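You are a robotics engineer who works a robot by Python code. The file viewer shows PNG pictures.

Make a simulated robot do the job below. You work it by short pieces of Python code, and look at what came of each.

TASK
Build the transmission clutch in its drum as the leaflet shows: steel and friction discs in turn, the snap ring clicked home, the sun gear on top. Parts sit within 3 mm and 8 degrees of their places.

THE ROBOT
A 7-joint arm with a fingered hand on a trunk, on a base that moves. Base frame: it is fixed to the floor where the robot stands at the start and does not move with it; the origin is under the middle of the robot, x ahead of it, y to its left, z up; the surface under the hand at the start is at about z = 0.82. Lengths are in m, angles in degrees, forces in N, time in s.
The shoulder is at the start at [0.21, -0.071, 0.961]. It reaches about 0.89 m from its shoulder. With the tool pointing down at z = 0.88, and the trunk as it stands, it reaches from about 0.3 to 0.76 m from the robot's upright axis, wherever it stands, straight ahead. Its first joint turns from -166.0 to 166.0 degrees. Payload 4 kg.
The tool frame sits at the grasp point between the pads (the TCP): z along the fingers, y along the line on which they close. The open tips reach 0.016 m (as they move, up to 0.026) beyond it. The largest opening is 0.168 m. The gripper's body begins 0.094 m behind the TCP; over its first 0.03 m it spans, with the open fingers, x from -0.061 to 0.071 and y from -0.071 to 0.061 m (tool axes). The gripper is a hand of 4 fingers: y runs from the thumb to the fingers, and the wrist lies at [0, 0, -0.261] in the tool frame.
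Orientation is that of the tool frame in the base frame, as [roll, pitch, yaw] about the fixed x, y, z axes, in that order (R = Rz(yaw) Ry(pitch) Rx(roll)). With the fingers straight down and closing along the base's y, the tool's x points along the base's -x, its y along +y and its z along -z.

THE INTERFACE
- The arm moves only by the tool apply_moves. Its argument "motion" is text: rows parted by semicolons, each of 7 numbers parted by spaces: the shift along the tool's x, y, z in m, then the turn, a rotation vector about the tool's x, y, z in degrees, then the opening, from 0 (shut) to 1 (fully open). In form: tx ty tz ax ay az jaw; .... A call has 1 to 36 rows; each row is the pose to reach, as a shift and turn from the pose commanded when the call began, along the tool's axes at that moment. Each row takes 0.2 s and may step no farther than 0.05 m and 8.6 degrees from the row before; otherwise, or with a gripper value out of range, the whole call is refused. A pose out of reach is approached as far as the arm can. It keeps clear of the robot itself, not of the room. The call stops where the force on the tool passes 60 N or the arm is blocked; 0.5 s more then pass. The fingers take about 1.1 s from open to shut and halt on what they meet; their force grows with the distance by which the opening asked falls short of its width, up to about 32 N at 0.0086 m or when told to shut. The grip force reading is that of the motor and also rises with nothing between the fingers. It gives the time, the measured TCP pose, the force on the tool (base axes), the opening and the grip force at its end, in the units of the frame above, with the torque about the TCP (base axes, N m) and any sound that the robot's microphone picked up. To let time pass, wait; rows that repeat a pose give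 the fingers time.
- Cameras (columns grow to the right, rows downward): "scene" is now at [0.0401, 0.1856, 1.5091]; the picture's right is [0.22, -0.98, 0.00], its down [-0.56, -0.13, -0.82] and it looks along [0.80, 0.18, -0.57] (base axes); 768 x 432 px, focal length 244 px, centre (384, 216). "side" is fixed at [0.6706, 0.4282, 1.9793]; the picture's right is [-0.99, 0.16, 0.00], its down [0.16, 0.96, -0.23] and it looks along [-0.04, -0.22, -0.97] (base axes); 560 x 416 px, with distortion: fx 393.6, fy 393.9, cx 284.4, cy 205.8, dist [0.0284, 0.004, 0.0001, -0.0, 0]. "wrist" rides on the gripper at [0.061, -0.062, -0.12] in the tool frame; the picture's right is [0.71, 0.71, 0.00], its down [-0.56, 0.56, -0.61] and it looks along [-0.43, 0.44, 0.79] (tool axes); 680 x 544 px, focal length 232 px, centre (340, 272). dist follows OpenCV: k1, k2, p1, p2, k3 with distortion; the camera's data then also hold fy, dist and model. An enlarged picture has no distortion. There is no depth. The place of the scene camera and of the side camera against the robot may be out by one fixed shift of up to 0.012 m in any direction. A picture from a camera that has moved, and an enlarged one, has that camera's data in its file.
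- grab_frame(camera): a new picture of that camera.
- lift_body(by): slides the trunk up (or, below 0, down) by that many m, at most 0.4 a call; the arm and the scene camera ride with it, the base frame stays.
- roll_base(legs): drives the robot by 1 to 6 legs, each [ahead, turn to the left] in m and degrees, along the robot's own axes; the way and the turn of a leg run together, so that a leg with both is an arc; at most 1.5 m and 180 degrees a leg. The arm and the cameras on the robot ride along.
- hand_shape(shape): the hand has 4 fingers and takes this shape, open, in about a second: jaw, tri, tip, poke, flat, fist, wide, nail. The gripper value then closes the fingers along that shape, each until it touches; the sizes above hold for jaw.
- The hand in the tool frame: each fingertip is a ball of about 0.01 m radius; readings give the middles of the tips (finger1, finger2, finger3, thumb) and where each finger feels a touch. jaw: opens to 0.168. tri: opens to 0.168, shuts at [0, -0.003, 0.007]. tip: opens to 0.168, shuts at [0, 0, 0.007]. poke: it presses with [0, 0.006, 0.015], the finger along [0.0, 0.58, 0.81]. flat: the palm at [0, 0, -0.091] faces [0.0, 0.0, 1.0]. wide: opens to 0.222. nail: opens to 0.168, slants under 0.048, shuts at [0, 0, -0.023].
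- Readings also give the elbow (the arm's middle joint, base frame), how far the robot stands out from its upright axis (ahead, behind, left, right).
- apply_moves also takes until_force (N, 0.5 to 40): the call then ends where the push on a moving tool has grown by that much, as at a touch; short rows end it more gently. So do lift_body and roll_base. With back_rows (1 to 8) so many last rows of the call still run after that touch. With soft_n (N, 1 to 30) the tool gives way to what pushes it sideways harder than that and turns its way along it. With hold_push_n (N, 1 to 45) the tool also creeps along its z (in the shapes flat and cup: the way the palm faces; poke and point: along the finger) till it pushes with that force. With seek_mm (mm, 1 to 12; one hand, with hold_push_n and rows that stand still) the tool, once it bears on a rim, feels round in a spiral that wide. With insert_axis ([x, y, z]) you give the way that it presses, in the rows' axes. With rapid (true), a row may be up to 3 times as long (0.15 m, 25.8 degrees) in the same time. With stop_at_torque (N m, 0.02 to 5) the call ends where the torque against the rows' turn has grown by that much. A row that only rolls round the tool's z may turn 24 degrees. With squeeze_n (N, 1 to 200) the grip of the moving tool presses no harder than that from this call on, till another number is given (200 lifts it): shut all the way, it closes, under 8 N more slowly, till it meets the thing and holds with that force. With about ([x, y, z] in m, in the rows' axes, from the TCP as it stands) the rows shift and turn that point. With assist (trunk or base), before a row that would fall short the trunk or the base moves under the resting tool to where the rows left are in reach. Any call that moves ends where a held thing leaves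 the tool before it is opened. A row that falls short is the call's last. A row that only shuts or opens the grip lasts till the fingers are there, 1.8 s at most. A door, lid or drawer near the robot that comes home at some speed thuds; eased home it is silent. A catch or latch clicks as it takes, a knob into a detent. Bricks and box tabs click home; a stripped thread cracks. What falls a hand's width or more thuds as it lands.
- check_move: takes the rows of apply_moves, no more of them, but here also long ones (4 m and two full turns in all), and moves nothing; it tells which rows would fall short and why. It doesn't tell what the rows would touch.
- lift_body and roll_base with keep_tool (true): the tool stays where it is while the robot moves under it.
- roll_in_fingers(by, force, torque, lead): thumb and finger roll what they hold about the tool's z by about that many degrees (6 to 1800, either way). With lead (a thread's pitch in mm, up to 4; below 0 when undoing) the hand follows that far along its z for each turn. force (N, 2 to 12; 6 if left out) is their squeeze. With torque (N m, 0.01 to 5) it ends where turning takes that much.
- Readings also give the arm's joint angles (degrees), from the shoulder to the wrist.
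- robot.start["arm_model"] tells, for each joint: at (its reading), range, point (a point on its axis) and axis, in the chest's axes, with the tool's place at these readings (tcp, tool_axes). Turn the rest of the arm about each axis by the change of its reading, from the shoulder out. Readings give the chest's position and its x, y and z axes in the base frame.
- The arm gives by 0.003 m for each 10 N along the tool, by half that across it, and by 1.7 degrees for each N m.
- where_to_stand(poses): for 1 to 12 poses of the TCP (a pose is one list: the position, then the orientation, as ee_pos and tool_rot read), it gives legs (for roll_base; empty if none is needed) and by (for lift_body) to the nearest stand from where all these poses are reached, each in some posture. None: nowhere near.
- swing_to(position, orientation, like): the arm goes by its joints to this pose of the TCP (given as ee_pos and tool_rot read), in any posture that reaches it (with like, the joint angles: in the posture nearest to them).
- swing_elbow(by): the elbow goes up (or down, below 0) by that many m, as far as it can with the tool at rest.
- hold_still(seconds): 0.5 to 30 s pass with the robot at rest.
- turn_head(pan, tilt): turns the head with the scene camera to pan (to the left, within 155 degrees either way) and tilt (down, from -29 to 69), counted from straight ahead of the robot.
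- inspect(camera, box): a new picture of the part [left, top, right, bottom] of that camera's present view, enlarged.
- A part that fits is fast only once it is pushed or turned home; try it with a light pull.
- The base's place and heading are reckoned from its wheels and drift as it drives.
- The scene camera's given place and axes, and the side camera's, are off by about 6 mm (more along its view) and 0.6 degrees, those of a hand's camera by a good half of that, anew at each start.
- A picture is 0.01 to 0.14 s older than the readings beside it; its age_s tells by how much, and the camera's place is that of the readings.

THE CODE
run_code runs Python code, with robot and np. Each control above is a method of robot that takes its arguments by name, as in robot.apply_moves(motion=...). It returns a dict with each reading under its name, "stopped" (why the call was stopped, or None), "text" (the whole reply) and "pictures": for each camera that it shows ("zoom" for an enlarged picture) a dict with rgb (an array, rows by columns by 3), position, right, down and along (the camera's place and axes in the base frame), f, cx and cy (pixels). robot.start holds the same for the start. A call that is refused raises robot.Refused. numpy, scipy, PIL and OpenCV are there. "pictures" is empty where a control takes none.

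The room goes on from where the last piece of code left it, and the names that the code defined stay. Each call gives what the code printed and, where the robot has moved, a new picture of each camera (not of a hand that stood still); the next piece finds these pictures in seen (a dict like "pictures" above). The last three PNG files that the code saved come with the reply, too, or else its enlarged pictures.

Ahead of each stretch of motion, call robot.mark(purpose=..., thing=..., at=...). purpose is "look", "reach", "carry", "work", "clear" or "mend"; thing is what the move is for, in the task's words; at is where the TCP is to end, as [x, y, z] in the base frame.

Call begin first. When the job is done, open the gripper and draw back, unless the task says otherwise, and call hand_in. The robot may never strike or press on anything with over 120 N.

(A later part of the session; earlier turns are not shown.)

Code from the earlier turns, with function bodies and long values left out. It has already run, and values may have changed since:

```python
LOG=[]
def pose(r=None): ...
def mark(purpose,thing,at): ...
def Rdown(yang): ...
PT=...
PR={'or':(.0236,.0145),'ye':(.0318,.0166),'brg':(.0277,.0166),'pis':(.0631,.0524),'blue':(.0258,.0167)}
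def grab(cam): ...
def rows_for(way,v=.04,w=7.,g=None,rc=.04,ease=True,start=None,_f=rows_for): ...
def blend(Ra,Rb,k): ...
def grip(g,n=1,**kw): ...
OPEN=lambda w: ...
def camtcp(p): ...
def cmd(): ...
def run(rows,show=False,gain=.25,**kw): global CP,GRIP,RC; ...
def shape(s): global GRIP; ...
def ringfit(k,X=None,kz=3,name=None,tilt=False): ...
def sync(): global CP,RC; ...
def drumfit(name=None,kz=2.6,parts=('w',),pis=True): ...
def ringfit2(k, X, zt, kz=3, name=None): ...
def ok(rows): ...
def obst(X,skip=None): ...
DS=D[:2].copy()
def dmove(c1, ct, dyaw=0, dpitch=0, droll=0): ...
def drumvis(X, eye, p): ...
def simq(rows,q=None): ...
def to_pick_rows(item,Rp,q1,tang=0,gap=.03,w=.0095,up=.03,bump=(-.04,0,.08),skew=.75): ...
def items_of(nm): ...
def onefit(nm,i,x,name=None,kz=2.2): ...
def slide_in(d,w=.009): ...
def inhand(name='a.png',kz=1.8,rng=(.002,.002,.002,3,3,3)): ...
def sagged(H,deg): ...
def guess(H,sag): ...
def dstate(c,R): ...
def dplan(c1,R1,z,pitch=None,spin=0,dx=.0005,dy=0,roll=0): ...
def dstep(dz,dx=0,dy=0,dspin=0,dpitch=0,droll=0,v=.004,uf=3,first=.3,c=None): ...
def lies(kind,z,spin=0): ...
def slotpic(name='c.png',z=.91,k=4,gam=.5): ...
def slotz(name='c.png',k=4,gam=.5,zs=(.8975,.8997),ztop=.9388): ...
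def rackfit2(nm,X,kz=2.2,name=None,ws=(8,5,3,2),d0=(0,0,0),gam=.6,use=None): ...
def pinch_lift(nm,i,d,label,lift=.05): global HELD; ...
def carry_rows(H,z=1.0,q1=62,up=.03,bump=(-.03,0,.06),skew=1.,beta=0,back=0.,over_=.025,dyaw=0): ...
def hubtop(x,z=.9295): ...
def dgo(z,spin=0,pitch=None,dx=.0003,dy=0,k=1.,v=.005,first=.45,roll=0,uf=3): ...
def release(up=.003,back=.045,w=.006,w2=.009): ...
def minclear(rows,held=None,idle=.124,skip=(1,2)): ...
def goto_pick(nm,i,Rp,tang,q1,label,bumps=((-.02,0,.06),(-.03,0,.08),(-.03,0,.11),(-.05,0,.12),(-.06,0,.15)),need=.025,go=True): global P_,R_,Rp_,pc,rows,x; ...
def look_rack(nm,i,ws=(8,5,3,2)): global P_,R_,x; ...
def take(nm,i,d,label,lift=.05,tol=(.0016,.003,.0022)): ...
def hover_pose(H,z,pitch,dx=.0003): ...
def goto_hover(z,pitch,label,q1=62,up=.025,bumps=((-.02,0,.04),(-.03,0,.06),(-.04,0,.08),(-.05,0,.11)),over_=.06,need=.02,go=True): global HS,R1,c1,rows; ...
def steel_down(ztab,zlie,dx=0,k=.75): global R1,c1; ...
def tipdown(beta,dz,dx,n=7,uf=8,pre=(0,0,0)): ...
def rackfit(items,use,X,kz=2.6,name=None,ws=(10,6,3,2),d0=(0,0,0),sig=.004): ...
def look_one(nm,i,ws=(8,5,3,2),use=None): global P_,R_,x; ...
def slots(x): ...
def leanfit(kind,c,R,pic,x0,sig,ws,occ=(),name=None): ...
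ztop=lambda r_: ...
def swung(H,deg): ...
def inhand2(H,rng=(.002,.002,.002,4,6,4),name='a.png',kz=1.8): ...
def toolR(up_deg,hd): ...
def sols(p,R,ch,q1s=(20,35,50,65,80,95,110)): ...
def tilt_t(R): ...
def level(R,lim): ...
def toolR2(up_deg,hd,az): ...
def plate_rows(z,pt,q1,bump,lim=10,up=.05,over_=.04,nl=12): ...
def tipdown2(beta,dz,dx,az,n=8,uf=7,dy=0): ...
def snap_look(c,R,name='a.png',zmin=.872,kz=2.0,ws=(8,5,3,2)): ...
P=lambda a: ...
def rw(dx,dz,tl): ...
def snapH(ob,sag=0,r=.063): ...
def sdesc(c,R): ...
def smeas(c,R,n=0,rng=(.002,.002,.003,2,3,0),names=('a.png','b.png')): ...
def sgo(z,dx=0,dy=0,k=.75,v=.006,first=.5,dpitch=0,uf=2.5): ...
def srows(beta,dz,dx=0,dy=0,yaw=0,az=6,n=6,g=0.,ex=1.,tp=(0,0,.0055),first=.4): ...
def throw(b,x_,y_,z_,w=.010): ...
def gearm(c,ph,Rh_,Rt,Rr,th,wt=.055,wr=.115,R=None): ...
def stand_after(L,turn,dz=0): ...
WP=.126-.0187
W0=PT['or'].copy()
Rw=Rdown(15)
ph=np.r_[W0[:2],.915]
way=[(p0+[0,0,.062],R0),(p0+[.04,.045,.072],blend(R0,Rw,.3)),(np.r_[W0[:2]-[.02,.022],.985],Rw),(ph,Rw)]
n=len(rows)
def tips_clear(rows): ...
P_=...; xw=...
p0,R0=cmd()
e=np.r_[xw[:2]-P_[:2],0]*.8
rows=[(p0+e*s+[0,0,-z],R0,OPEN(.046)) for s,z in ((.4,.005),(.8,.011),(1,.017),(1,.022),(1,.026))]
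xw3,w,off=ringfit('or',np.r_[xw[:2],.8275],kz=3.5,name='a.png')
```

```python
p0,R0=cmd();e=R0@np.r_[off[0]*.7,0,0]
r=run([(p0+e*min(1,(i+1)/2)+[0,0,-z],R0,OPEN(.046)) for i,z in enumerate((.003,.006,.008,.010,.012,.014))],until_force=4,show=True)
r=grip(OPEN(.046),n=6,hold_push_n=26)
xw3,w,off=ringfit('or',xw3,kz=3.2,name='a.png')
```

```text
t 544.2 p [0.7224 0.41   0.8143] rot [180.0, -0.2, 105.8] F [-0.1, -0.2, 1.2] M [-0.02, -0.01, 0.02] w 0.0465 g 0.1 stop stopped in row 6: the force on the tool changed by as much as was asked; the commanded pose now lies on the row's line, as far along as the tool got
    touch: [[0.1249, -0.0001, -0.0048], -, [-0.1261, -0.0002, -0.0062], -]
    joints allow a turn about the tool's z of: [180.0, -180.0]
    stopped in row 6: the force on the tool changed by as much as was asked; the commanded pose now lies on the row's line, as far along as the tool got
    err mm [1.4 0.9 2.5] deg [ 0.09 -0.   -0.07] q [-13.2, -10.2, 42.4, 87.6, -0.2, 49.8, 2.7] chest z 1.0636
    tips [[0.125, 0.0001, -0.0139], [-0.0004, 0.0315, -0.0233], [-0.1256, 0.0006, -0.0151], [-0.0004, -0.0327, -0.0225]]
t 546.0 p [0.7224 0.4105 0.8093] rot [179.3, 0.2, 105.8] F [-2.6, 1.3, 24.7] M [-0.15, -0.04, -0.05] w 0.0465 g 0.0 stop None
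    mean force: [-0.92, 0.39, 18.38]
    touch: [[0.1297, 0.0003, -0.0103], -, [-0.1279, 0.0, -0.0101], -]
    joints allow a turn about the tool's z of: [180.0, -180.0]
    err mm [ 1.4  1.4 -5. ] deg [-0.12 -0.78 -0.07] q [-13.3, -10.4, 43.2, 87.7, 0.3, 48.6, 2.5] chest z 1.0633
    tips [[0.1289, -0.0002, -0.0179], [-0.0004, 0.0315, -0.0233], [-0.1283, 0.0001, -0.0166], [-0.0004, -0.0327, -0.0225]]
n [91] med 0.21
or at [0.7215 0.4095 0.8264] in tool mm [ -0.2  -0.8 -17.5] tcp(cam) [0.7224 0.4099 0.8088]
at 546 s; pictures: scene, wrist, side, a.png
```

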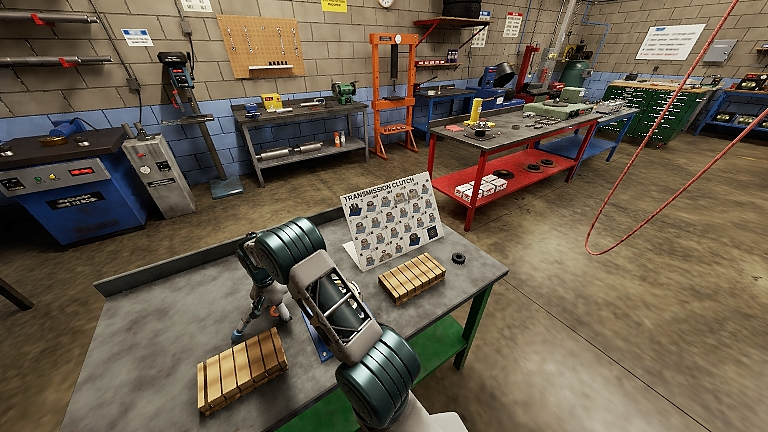

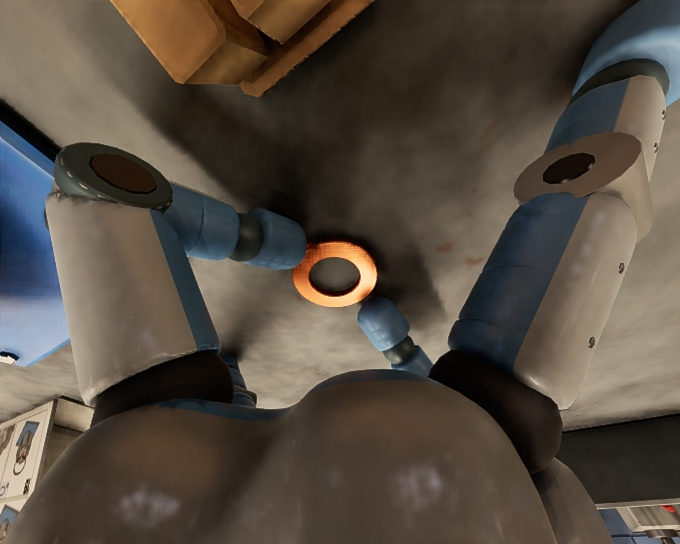

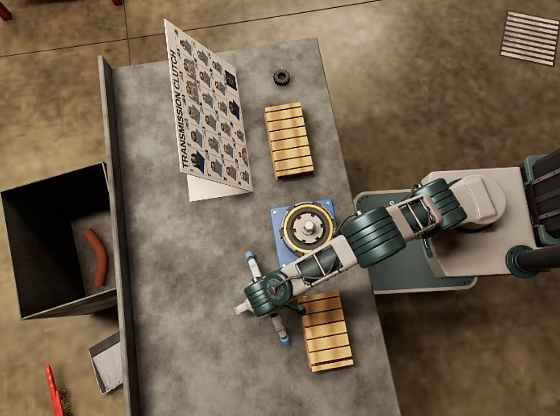

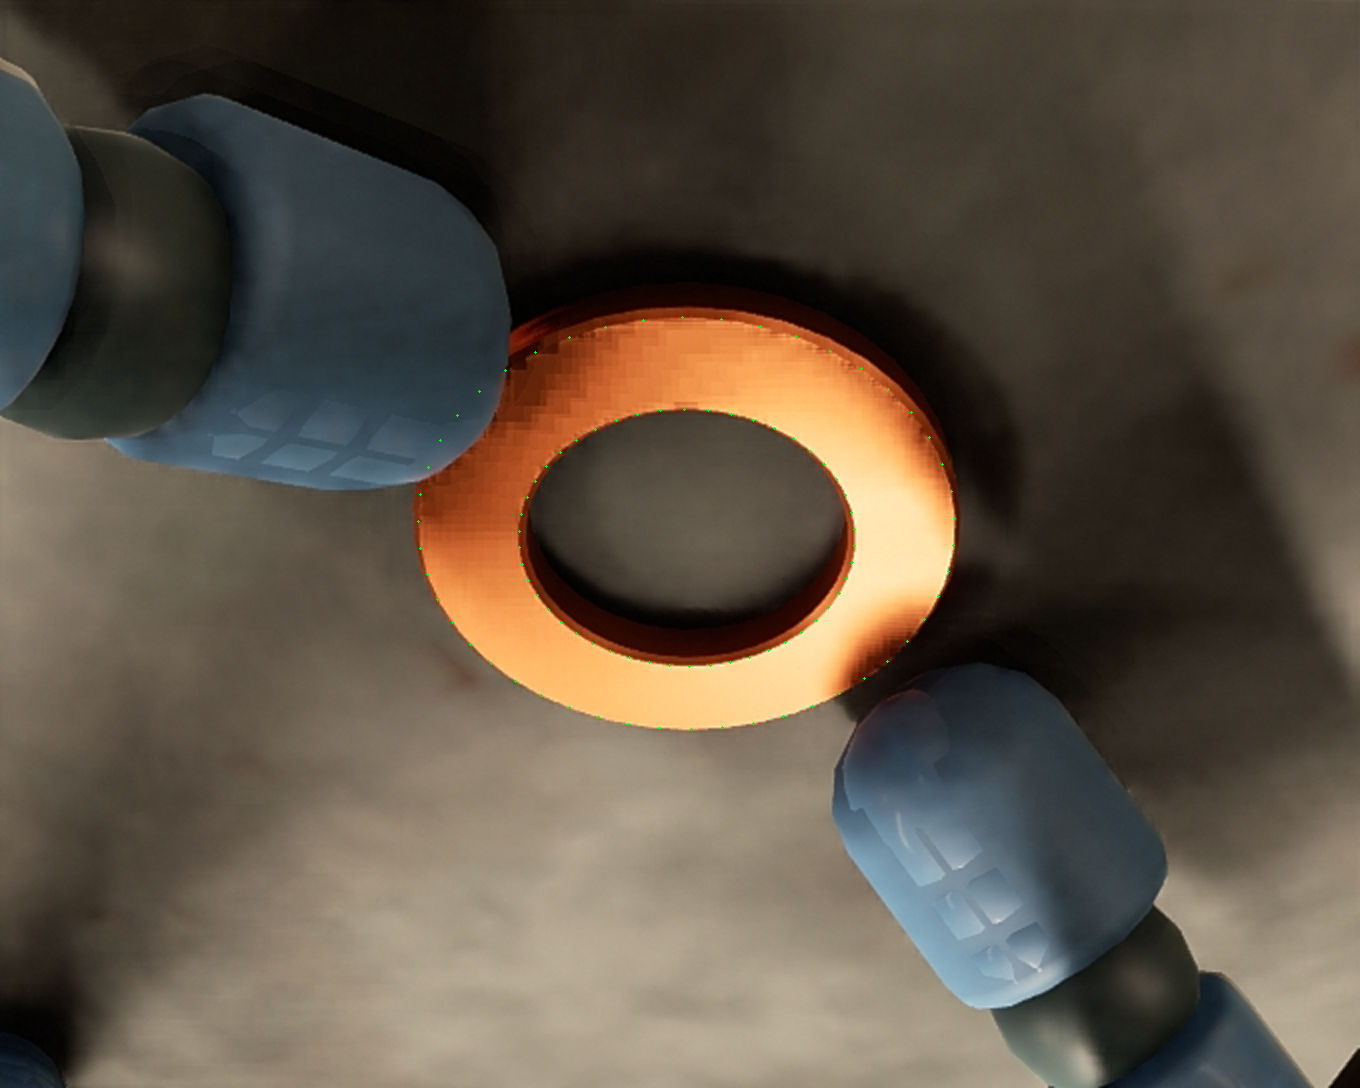

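```python
r=grip(0.,n=3,squeeze_n=5,hold_push_n=27)
if r['grip_force']>3 and r['gripper_width']>.025:
    p0,R0=cmd();mark('carry','orange washer',[DS[0],DS[1],.93])
    r=run([(p0+[0,0,z],R0,0.) for z in (.004,.010,.017,.025,.033,.042,.05)],show=True);sync()
    f=grab('wrist');P_,R_=camtcp(f);xw3,w,off=ringfit('or',P_+R_@[0,-.0005,-.017],kz=3.2,name='a.png',tilt=True);print('tilt',xw3[3:]*100)
```

```text
t 547.2 p [0.7225 0.4107 0.8088] rot [179.4, -0.2, 105.8] F [-2.2, -0.7, 28.2] M [-0.06, 0.06, -0.01] w 0.0382 g 5.2 stop None
    mean force: [-2.16, 0.26, 25.39]
    touch: [[0.1282, 0.0, -0.0095], [-0.0004, 0.0238, -0.0146], [-0.1288, 0.0005, -0.0112], [-0.001, -0.0239, -0.0165]]
    joints allow a turn about the tool's z of: [180.0, -180.0]
    err mm [ 0.1  0.2 -0.5] deg [ 0.3  -0.19 -0.04] q [-13.2, -10.2, 43.4, 87.5, -0.3, 48.7, 2.7] chest z 1.0634
    tips [[0.1285, 0.0008, -0.0172], [0.0003, 0.0272, -0.0241], [-0.1291, 0.0001, -0.0184], [0.0, -0.028, -0.0231]]
t 549.1 p [0.7239 0.4092 0.8471] rot [180.0, 0.1, 105.8] F [0.1, -0.2, -1.1] M [-0.02, -0.05, -0.01] w 0.0374 g 5.2 stop None
    touch: [-, [0.0, 0.0235, -0.0141], -, [-0.0023, -0.0238, -0.0148]]
    joints allow a turn about the tool's z of: [180.0, -180.0]
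    err mm [  1.5  -1.5 -11.7] deg [-0.29  0.41 -0.02] q [-13.4, -10.1, 38.9, 86.3, 0.1, 54.8, 2.4] chest z 1.062
    tips [[0.1083, 0.0, -0.0004], [0.0003, 0.0272, -0.0241], [-0.1059, 0.0, 0.0003], [0.0, -0.028, -0.0231]]
n [85] med 0.21
or at [ 0.7222  0.4077  0.8645 -0.0113 -0.0066] in tool mm [ -0.5  -0.6 -17. ] tcp(cam) [0.7226 0.4084 0.8475]
tilt [-1.1263 -0.6624]
at 549 s; pictures: scene, wrist, side, a.png
```

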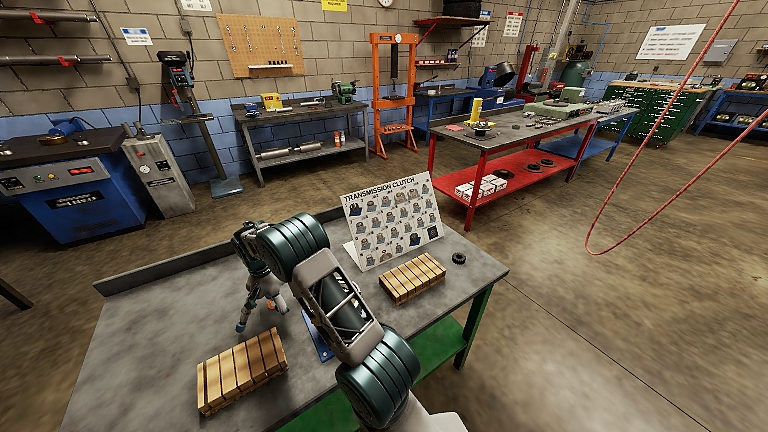

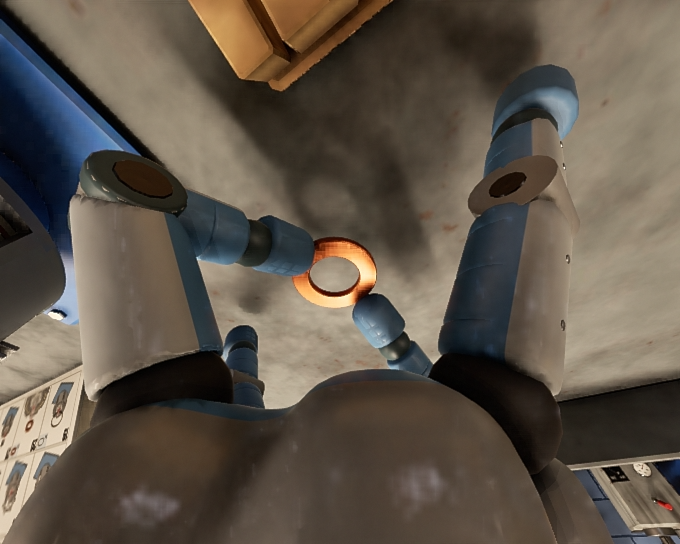

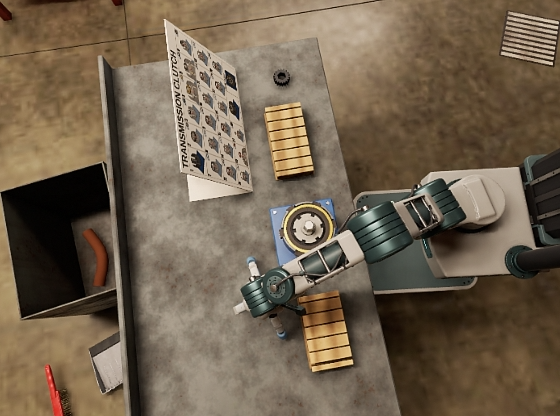

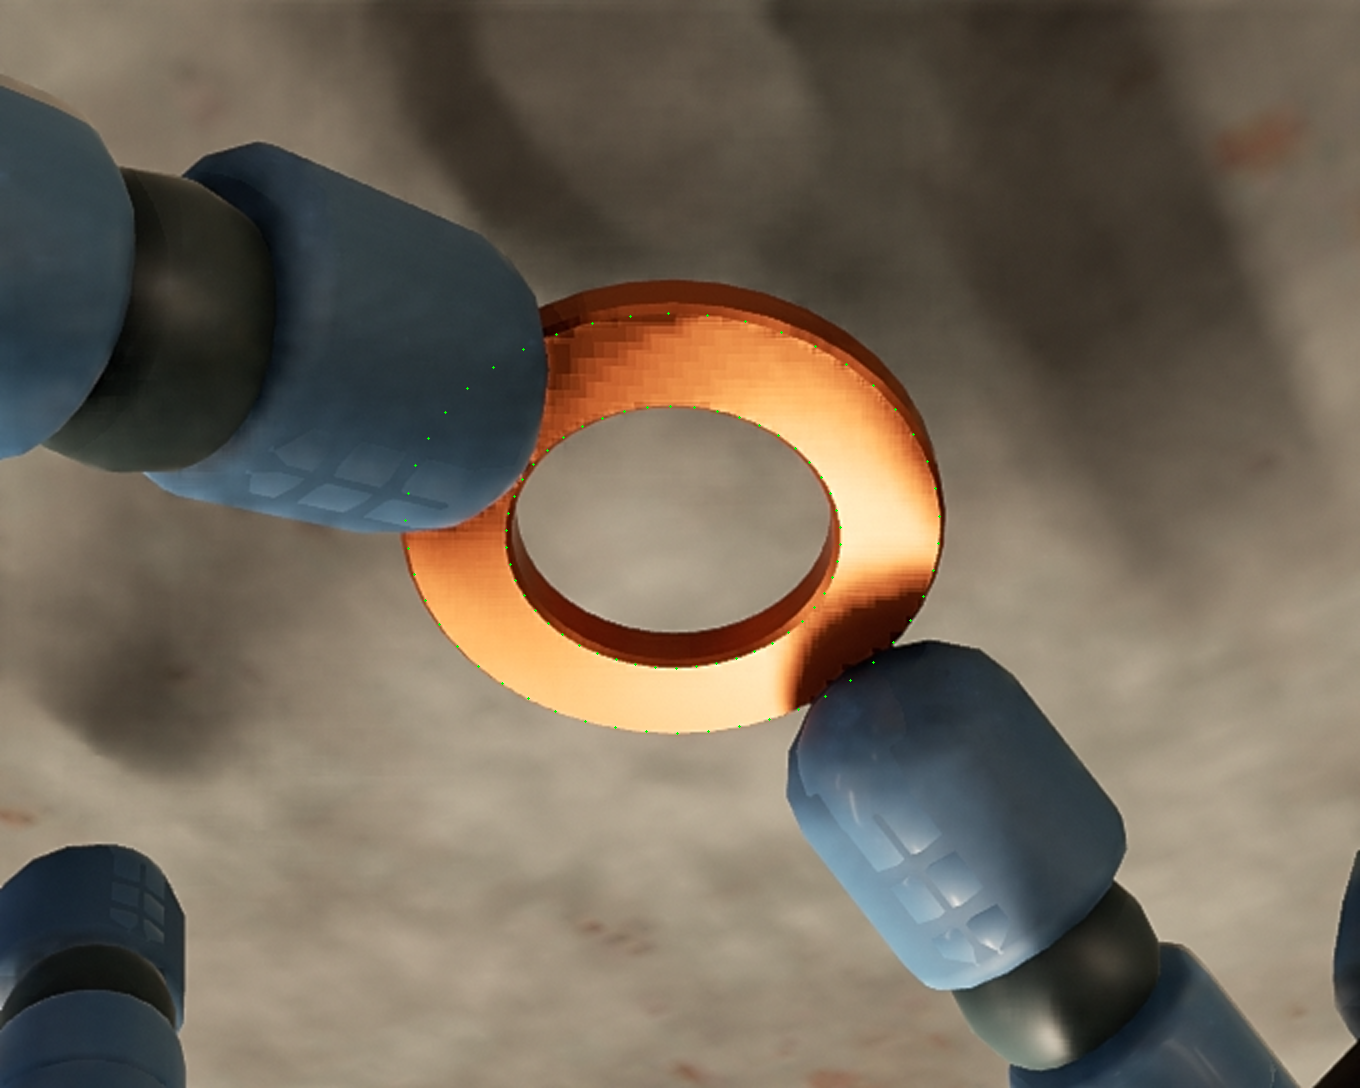

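```python
p0,R0=cmd();WO=off.copy();Rt=Rdown(8);tg=np.array([.5803,.2522,.9765])-Rt@np.r_[WO[:2],0]
way=[(p0+[-.003,-.003,.06],R0),(np.r_[p0[:2]+.22*(tg-p0)[:2],.985],blend(R0,Rt,.3)),(np.r_[p0[:2]+.7*(tg-p0)[:2],1.0],Rt),(tg+[0,0,.016],Rt),(tg,Rt)]
rows=rows_for(way,v=.028,w=6.,g=0.,rc=.03);simq(rows)
out=[]
for p,R,g in rows:
    X=p+np.array([[0,.028,-.023],[0,-.028,-.023],[0,0,-.024],[.1,0,.003],[-.1,0,.003],[.072,-.073,-.135]])@R.T;o=obst(X);out.append(min((float((v-[.011,.011,.011,.011,.011,.035]).min()),k) for k,v in o.items()))
print(' '.join('%s%d'%(k,v*1000) for v,k in out))
def wash_look(name='a.png'):
    xd,P_,R_=drumfit('b.png',kz=1.7,pis=False);xw3,w,off=ringfit('or',P_+R_@WO,kz=3.2,name=name,tilt=True)
    print('drum minus washer mm',((xd[:2]-xw3[:2])*1000).round(1),'washer top over boss',round((xw3[2]-.9437-xd[3])*1000,1),'tilt',(xw3[3:]*100).round(1));return xd,xw3
if ok(rows):
    r=run(rows,show=True);xd,xw3=wash_look()
```

```text
sim end [ -0.  -9.  -6. 121.  -0.  65.  -5.] err 0.0000 min margin 26 max step 5.0
table25 table52 rackS64 rackS75 drum67 drum61 drum53 drum45 drum44 shaft45 shaft34 shaft29 shaft20 shaft12
t 552.4 p [0.58   0.2503 0.9747] rot [-179.7, -0.2, 99.3] F [0.6, -1.0, -0.6] M [-0.02, 0.02, 0.01] w 0.0372 g 5.3 stop None
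    touch: [-, [-0.0006, 0.024, -0.0143], -, [-0.0025, -0.0241, -0.0132]]
    joints allow a turn about the tool's z of: [190.0, -180.0]
    err mm [-0.8 -2.5 -1.8] deg [0.16 0.33 0.33] q [-0.1, -8.9, -5.3, 121.0, -0.2, 64.5, -5.3] chest z 1.0621
    tips [[0.1021, 0.0002, 0.003], [0.0003, 0.0272, -0.0241], [-0.1018, -0.0006, 0.0034], [0.0, -0.028, -0.0231]]
n [119] med 0.35
drum seen at [0.5796 0.2521] psi 0.82 dz 0.0018 minus tcp(cam) mm [-0.  -0.2] tcp(cam) [0.5796 0.2523 0.9754]
n [83] med 0.24
or at [ 0.5787  0.252   0.9931 -0.0084  0.0017] in tool mm [ -0.2  -1.  -17.7] tcp(cam) [0.5796 0.2523 0.9754]
drum minus washer mm [0.8 0.1] washer top over boss 47.7 tilt [-0.8  0.2]
at 552 s; pictures: scene, wrist, side, b.png, a.png
```

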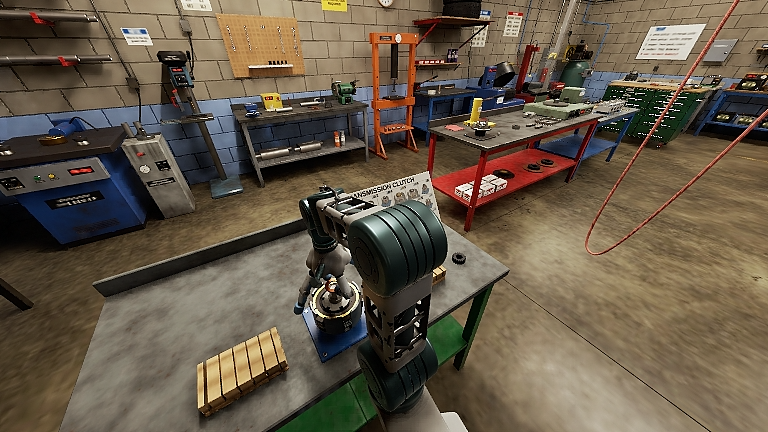

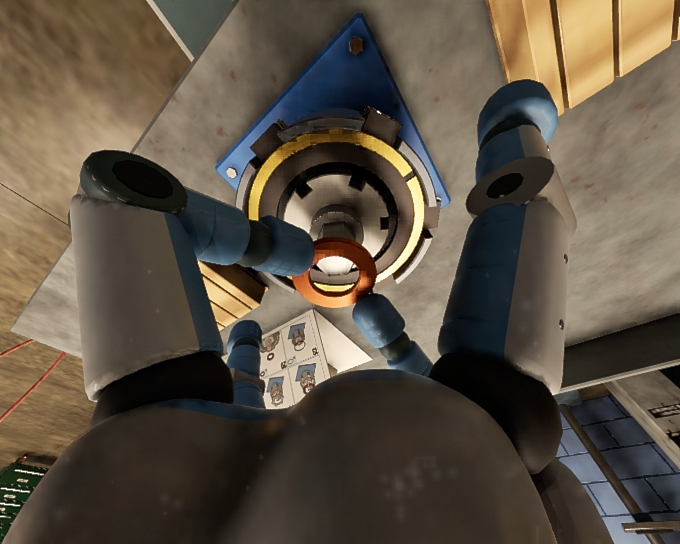

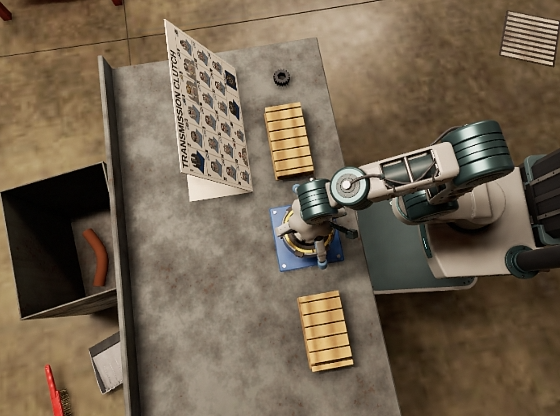

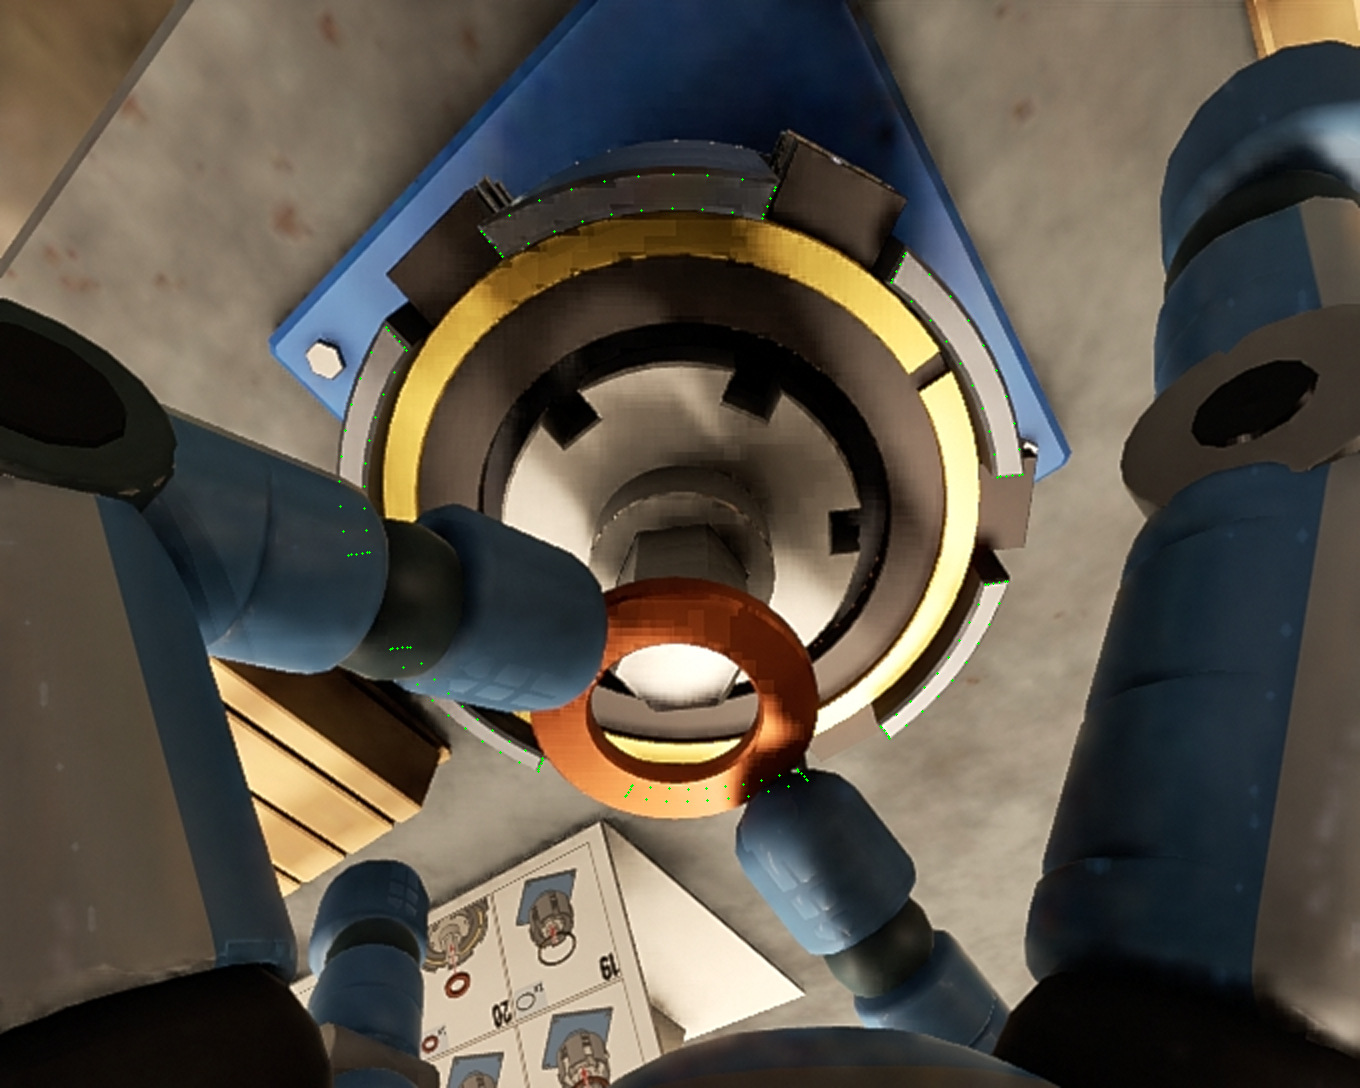

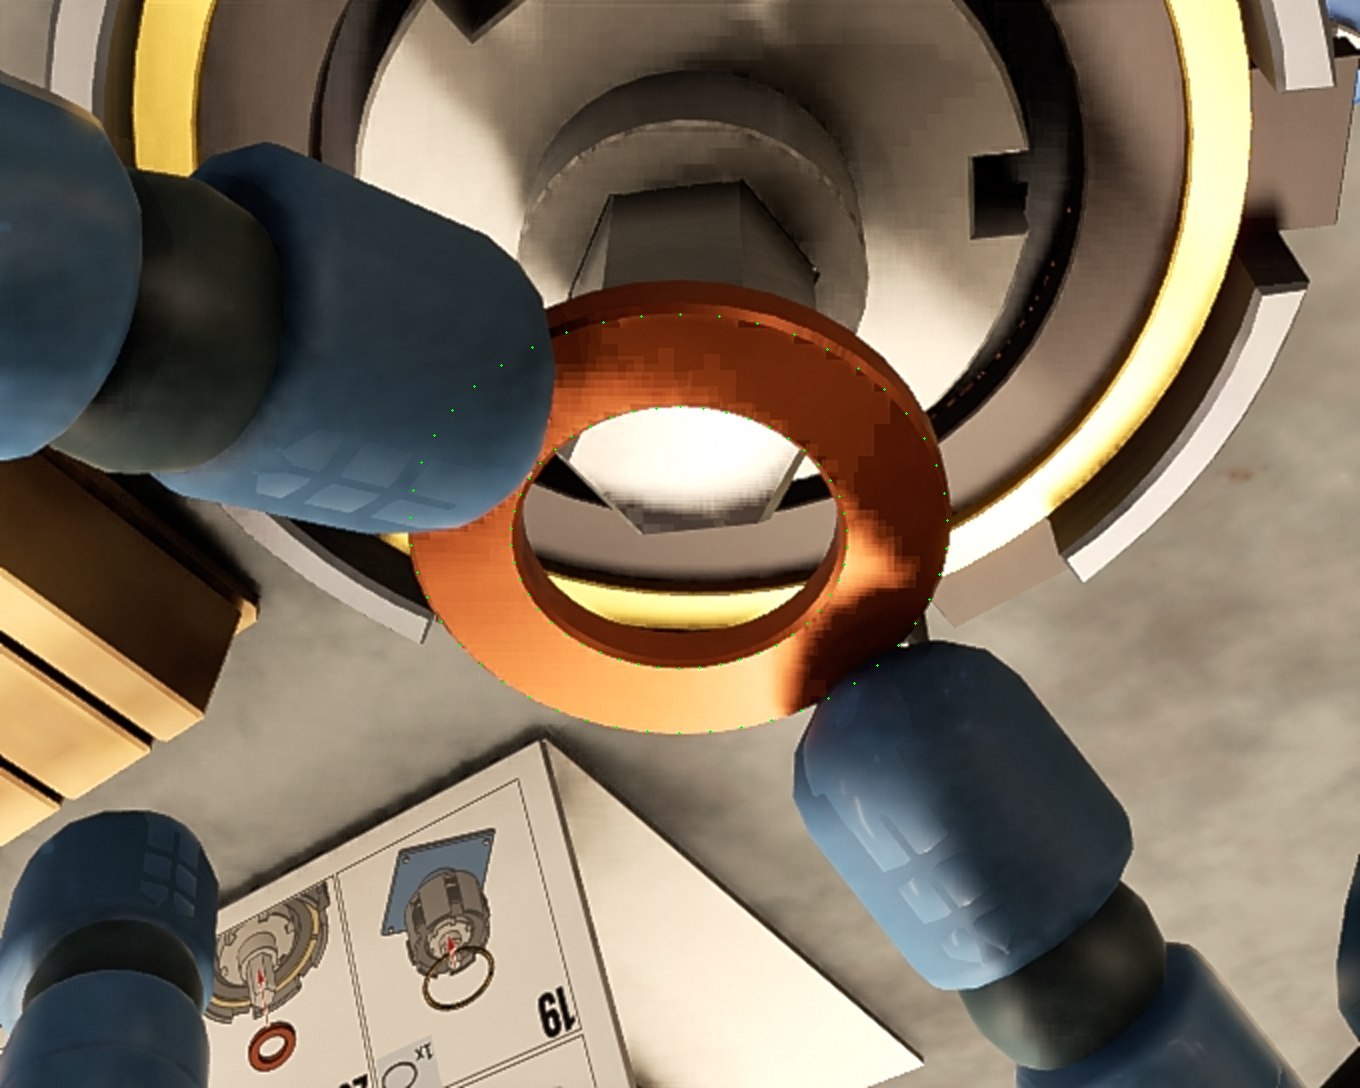

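```python
p0,R0=cmd();e=np.r_[(xd[:2]-xw3[:2])*.8,0]
rows=[(p0+e*min(1,(i+1)/2)+[0,0,-z],R0,0.) for i,z in enumerate((.004,.008,.011,.014,.017,.021,.026,.031,.036,.040,.043,.045))]
r=run(rows,until_force=2.5,show=True);xd,xw3=wash_look()
```

```text
t 554.2 p [0.5807 0.2507 0.9592] rot [-179.7, -0.2, 99.3] F [0.1, 0.5, -0.8] M [-0.01, -0.02, 0.01] w 0.0372 g 5.0 stop stopped in row 6: the force on the tool changed by as much as was asked; the commanded pose now lies on the row's line, as far along as the tool got
    touch: [-, [0.0009, 0.0241, -0.014], -, [-0.0034, -0.0244, -0.0142]]
    joints allow a turn about the tool's z of: [190.0, -180.0]
    stopped in row 6: the force on the tool changed by as much as was asked; the commanded pose now lies on the row's line, as far along as the tool got
    err mm [-0.5 -1.6 28.2] deg [0.12 0.24 0.25] q [-0.1, -8.9, -4.1, 122.8, -0.1, 61.5, -5.4] chest z 1.062
    tips [[0.1021, 0.0002, 0.003], [0.0003, 0.0272, -0.0241], [-0.1018, -0.0006, 0.0034], [0.0, -0.028, -0.0231]]
n [138] med 0.35
drum seen at [0.5801 0.2515] psi 0.69 dz 0.0012 minus tcp(cam) mm [-0.2  0. ] tcp(cam) [0.5803 0.2515 0.9599]
n [77] med 0.33
or at [0.5795 0.2514 0.9777 0.0052 0.006 ] in tool mm [  0.1  -0.9 -17.8] tcp(cam) [0.5803 0.2515 0.9599]
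drum minus washer mm [0.6 0.1] washer top over boss 32.8 tilt [0.5 0.6]
at 554 s; pictures: scene, wrist, side, b.png, a.png
```

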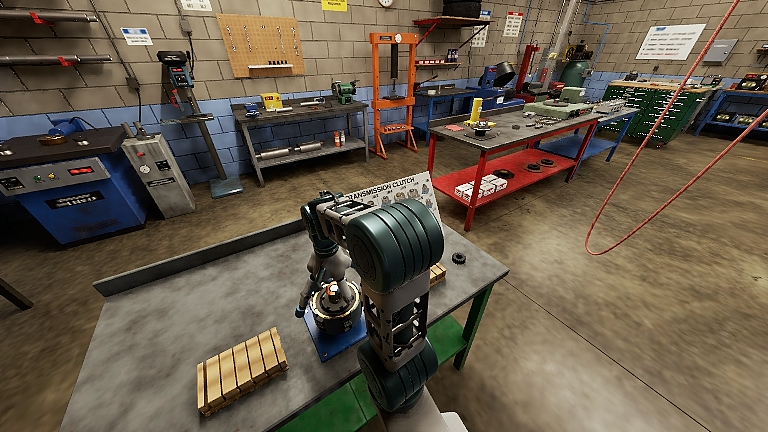

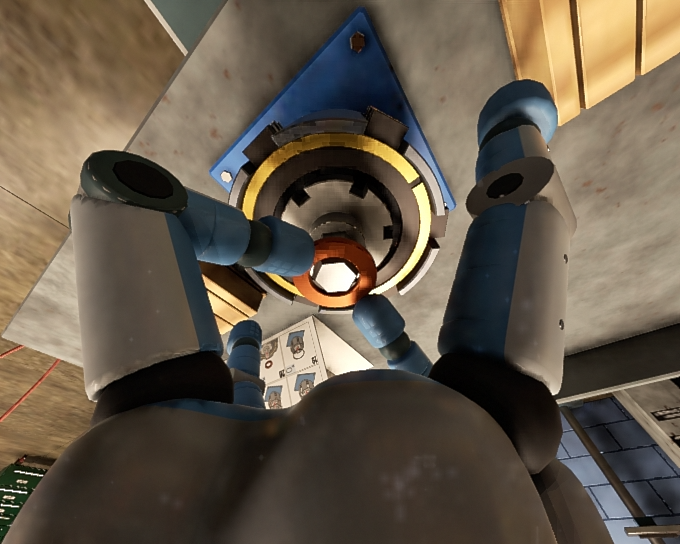

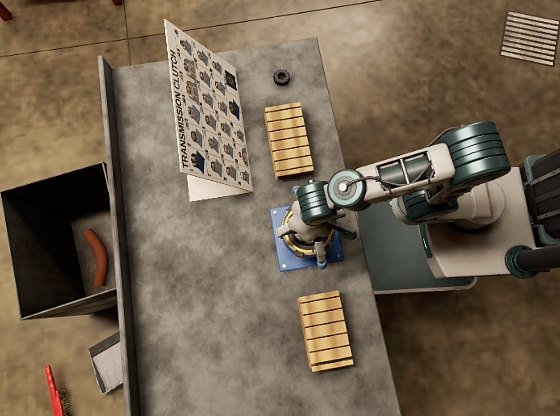

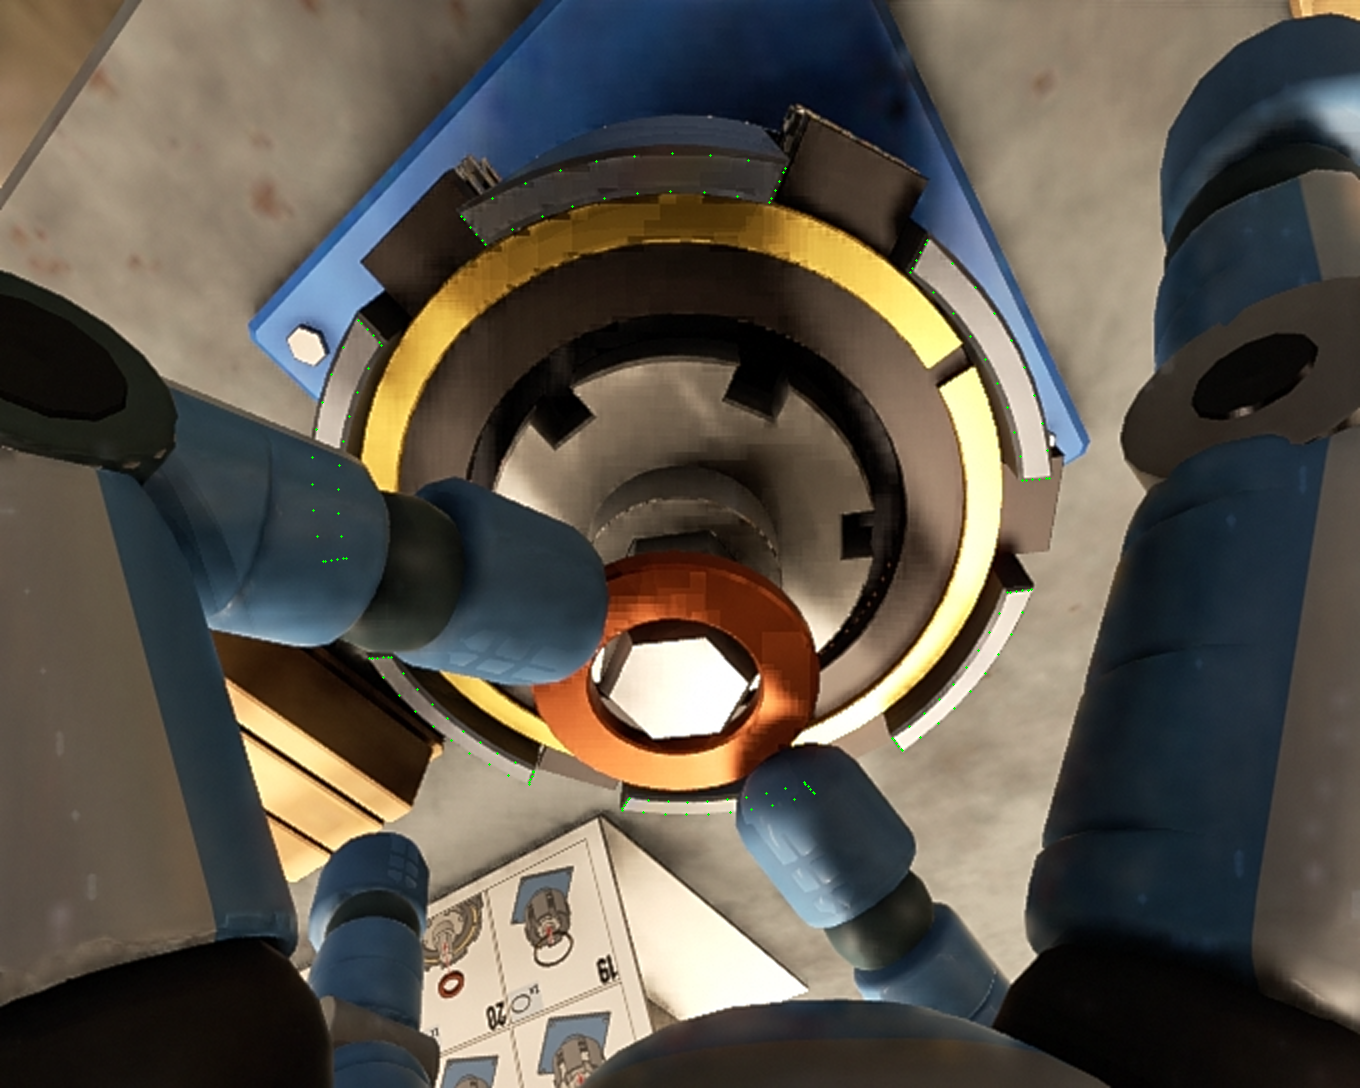

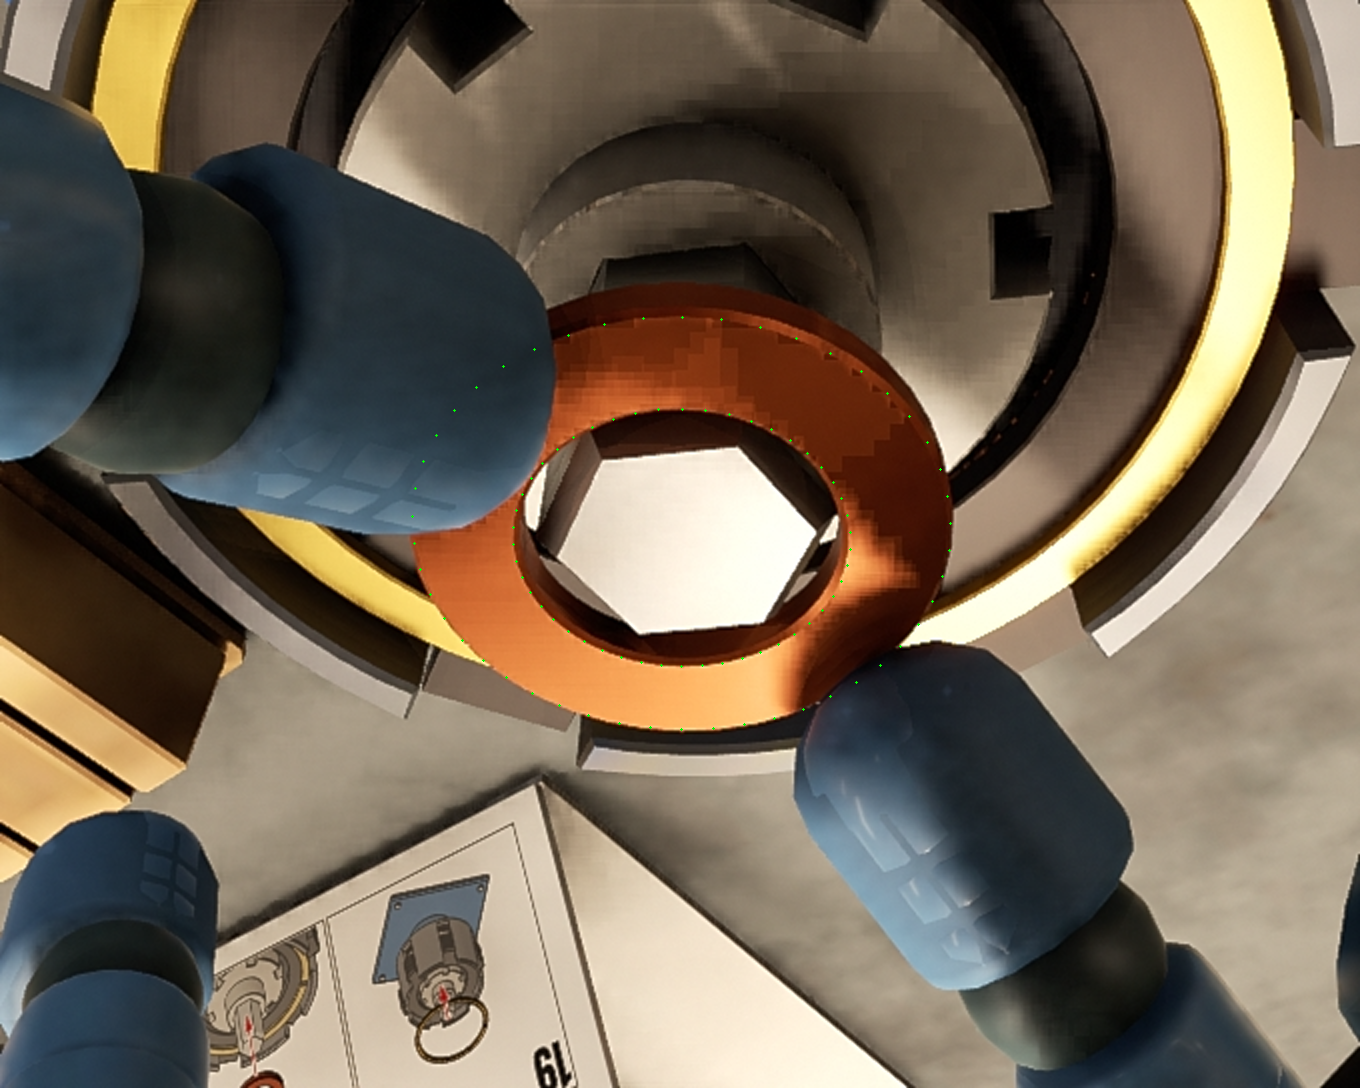

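```python
p0,R0=cmd();pm_=pose()[0];print((p0-pm_)*1000)
e=np.r_[(xd[:2]-xw3[:2]),0]
rows=[(p0+e+[0,0,-z],R0,0.) for i,z in enumerate((.0005,.003,.006,.010,.014,.018,.022,.025,.028,.030))]
r=run(rows,until_force=4,show=True);xd,xw3=wash_look()
```

```text
[0.5437 1.564  0.    ]
t 556.8 p [0.5811 0.2515 0.9314] rot [-179.7, -0.2, 99.3] F [0.0, -1.8, 1.0] M [0.0, 0.03, 0.01] w 0.0373 g 4.4 stop stopped in row 10: the force on the tool changed by as much as was asked; the commanded pose now lies on the row's line, as far along as the tool got
    touch: [-, [0.0011, 0.0236, -0.0138], -, [-0.0026, -0.024, -0.0144]]
    joints allow a turn about the tool's z of: [190.0, -180.0]
    stopped in row 10: the force on the tool changed by as much as was asked; the commanded pose now lies on the row's line, as far along as the tool got
    err mm [-0.9 -0.8  2.2] deg [0.12 0.24 0.25] q [-0.2, -9.0, -1.6, 125.9, -0.1, 55.9, -5.2] chest z 1.062
    tips [[0.1021, 0.0002, 0.003], [0.0003, 0.0272, -0.0241], [-0.1018, -0.0006, 0.0034], [-0.0005, -0.0278, -0.0236]]
n [145] med 0.4
drum seen at [0.58   0.2515] psi 0.68 dz 0.0007 minus tcp(cam) mm [-0.1 -1.1] tcp(cam) [0.5801 0.2526 0.933 ]
n [51] med 0.5
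or at [ 0.579   0.2528  0.9522 -0.0421  0.0024] in tool mm [  0.4  -1.2 -19.2] tcp(cam) [0.5801 0.2526 0.933 ]
drum minus washer mm [ 1.1 -1.3] washer top over boss 7.8 tilt [-4.2  0.2]
at 557 s; pictures: scene, wrist, side, b.png, a.png
```

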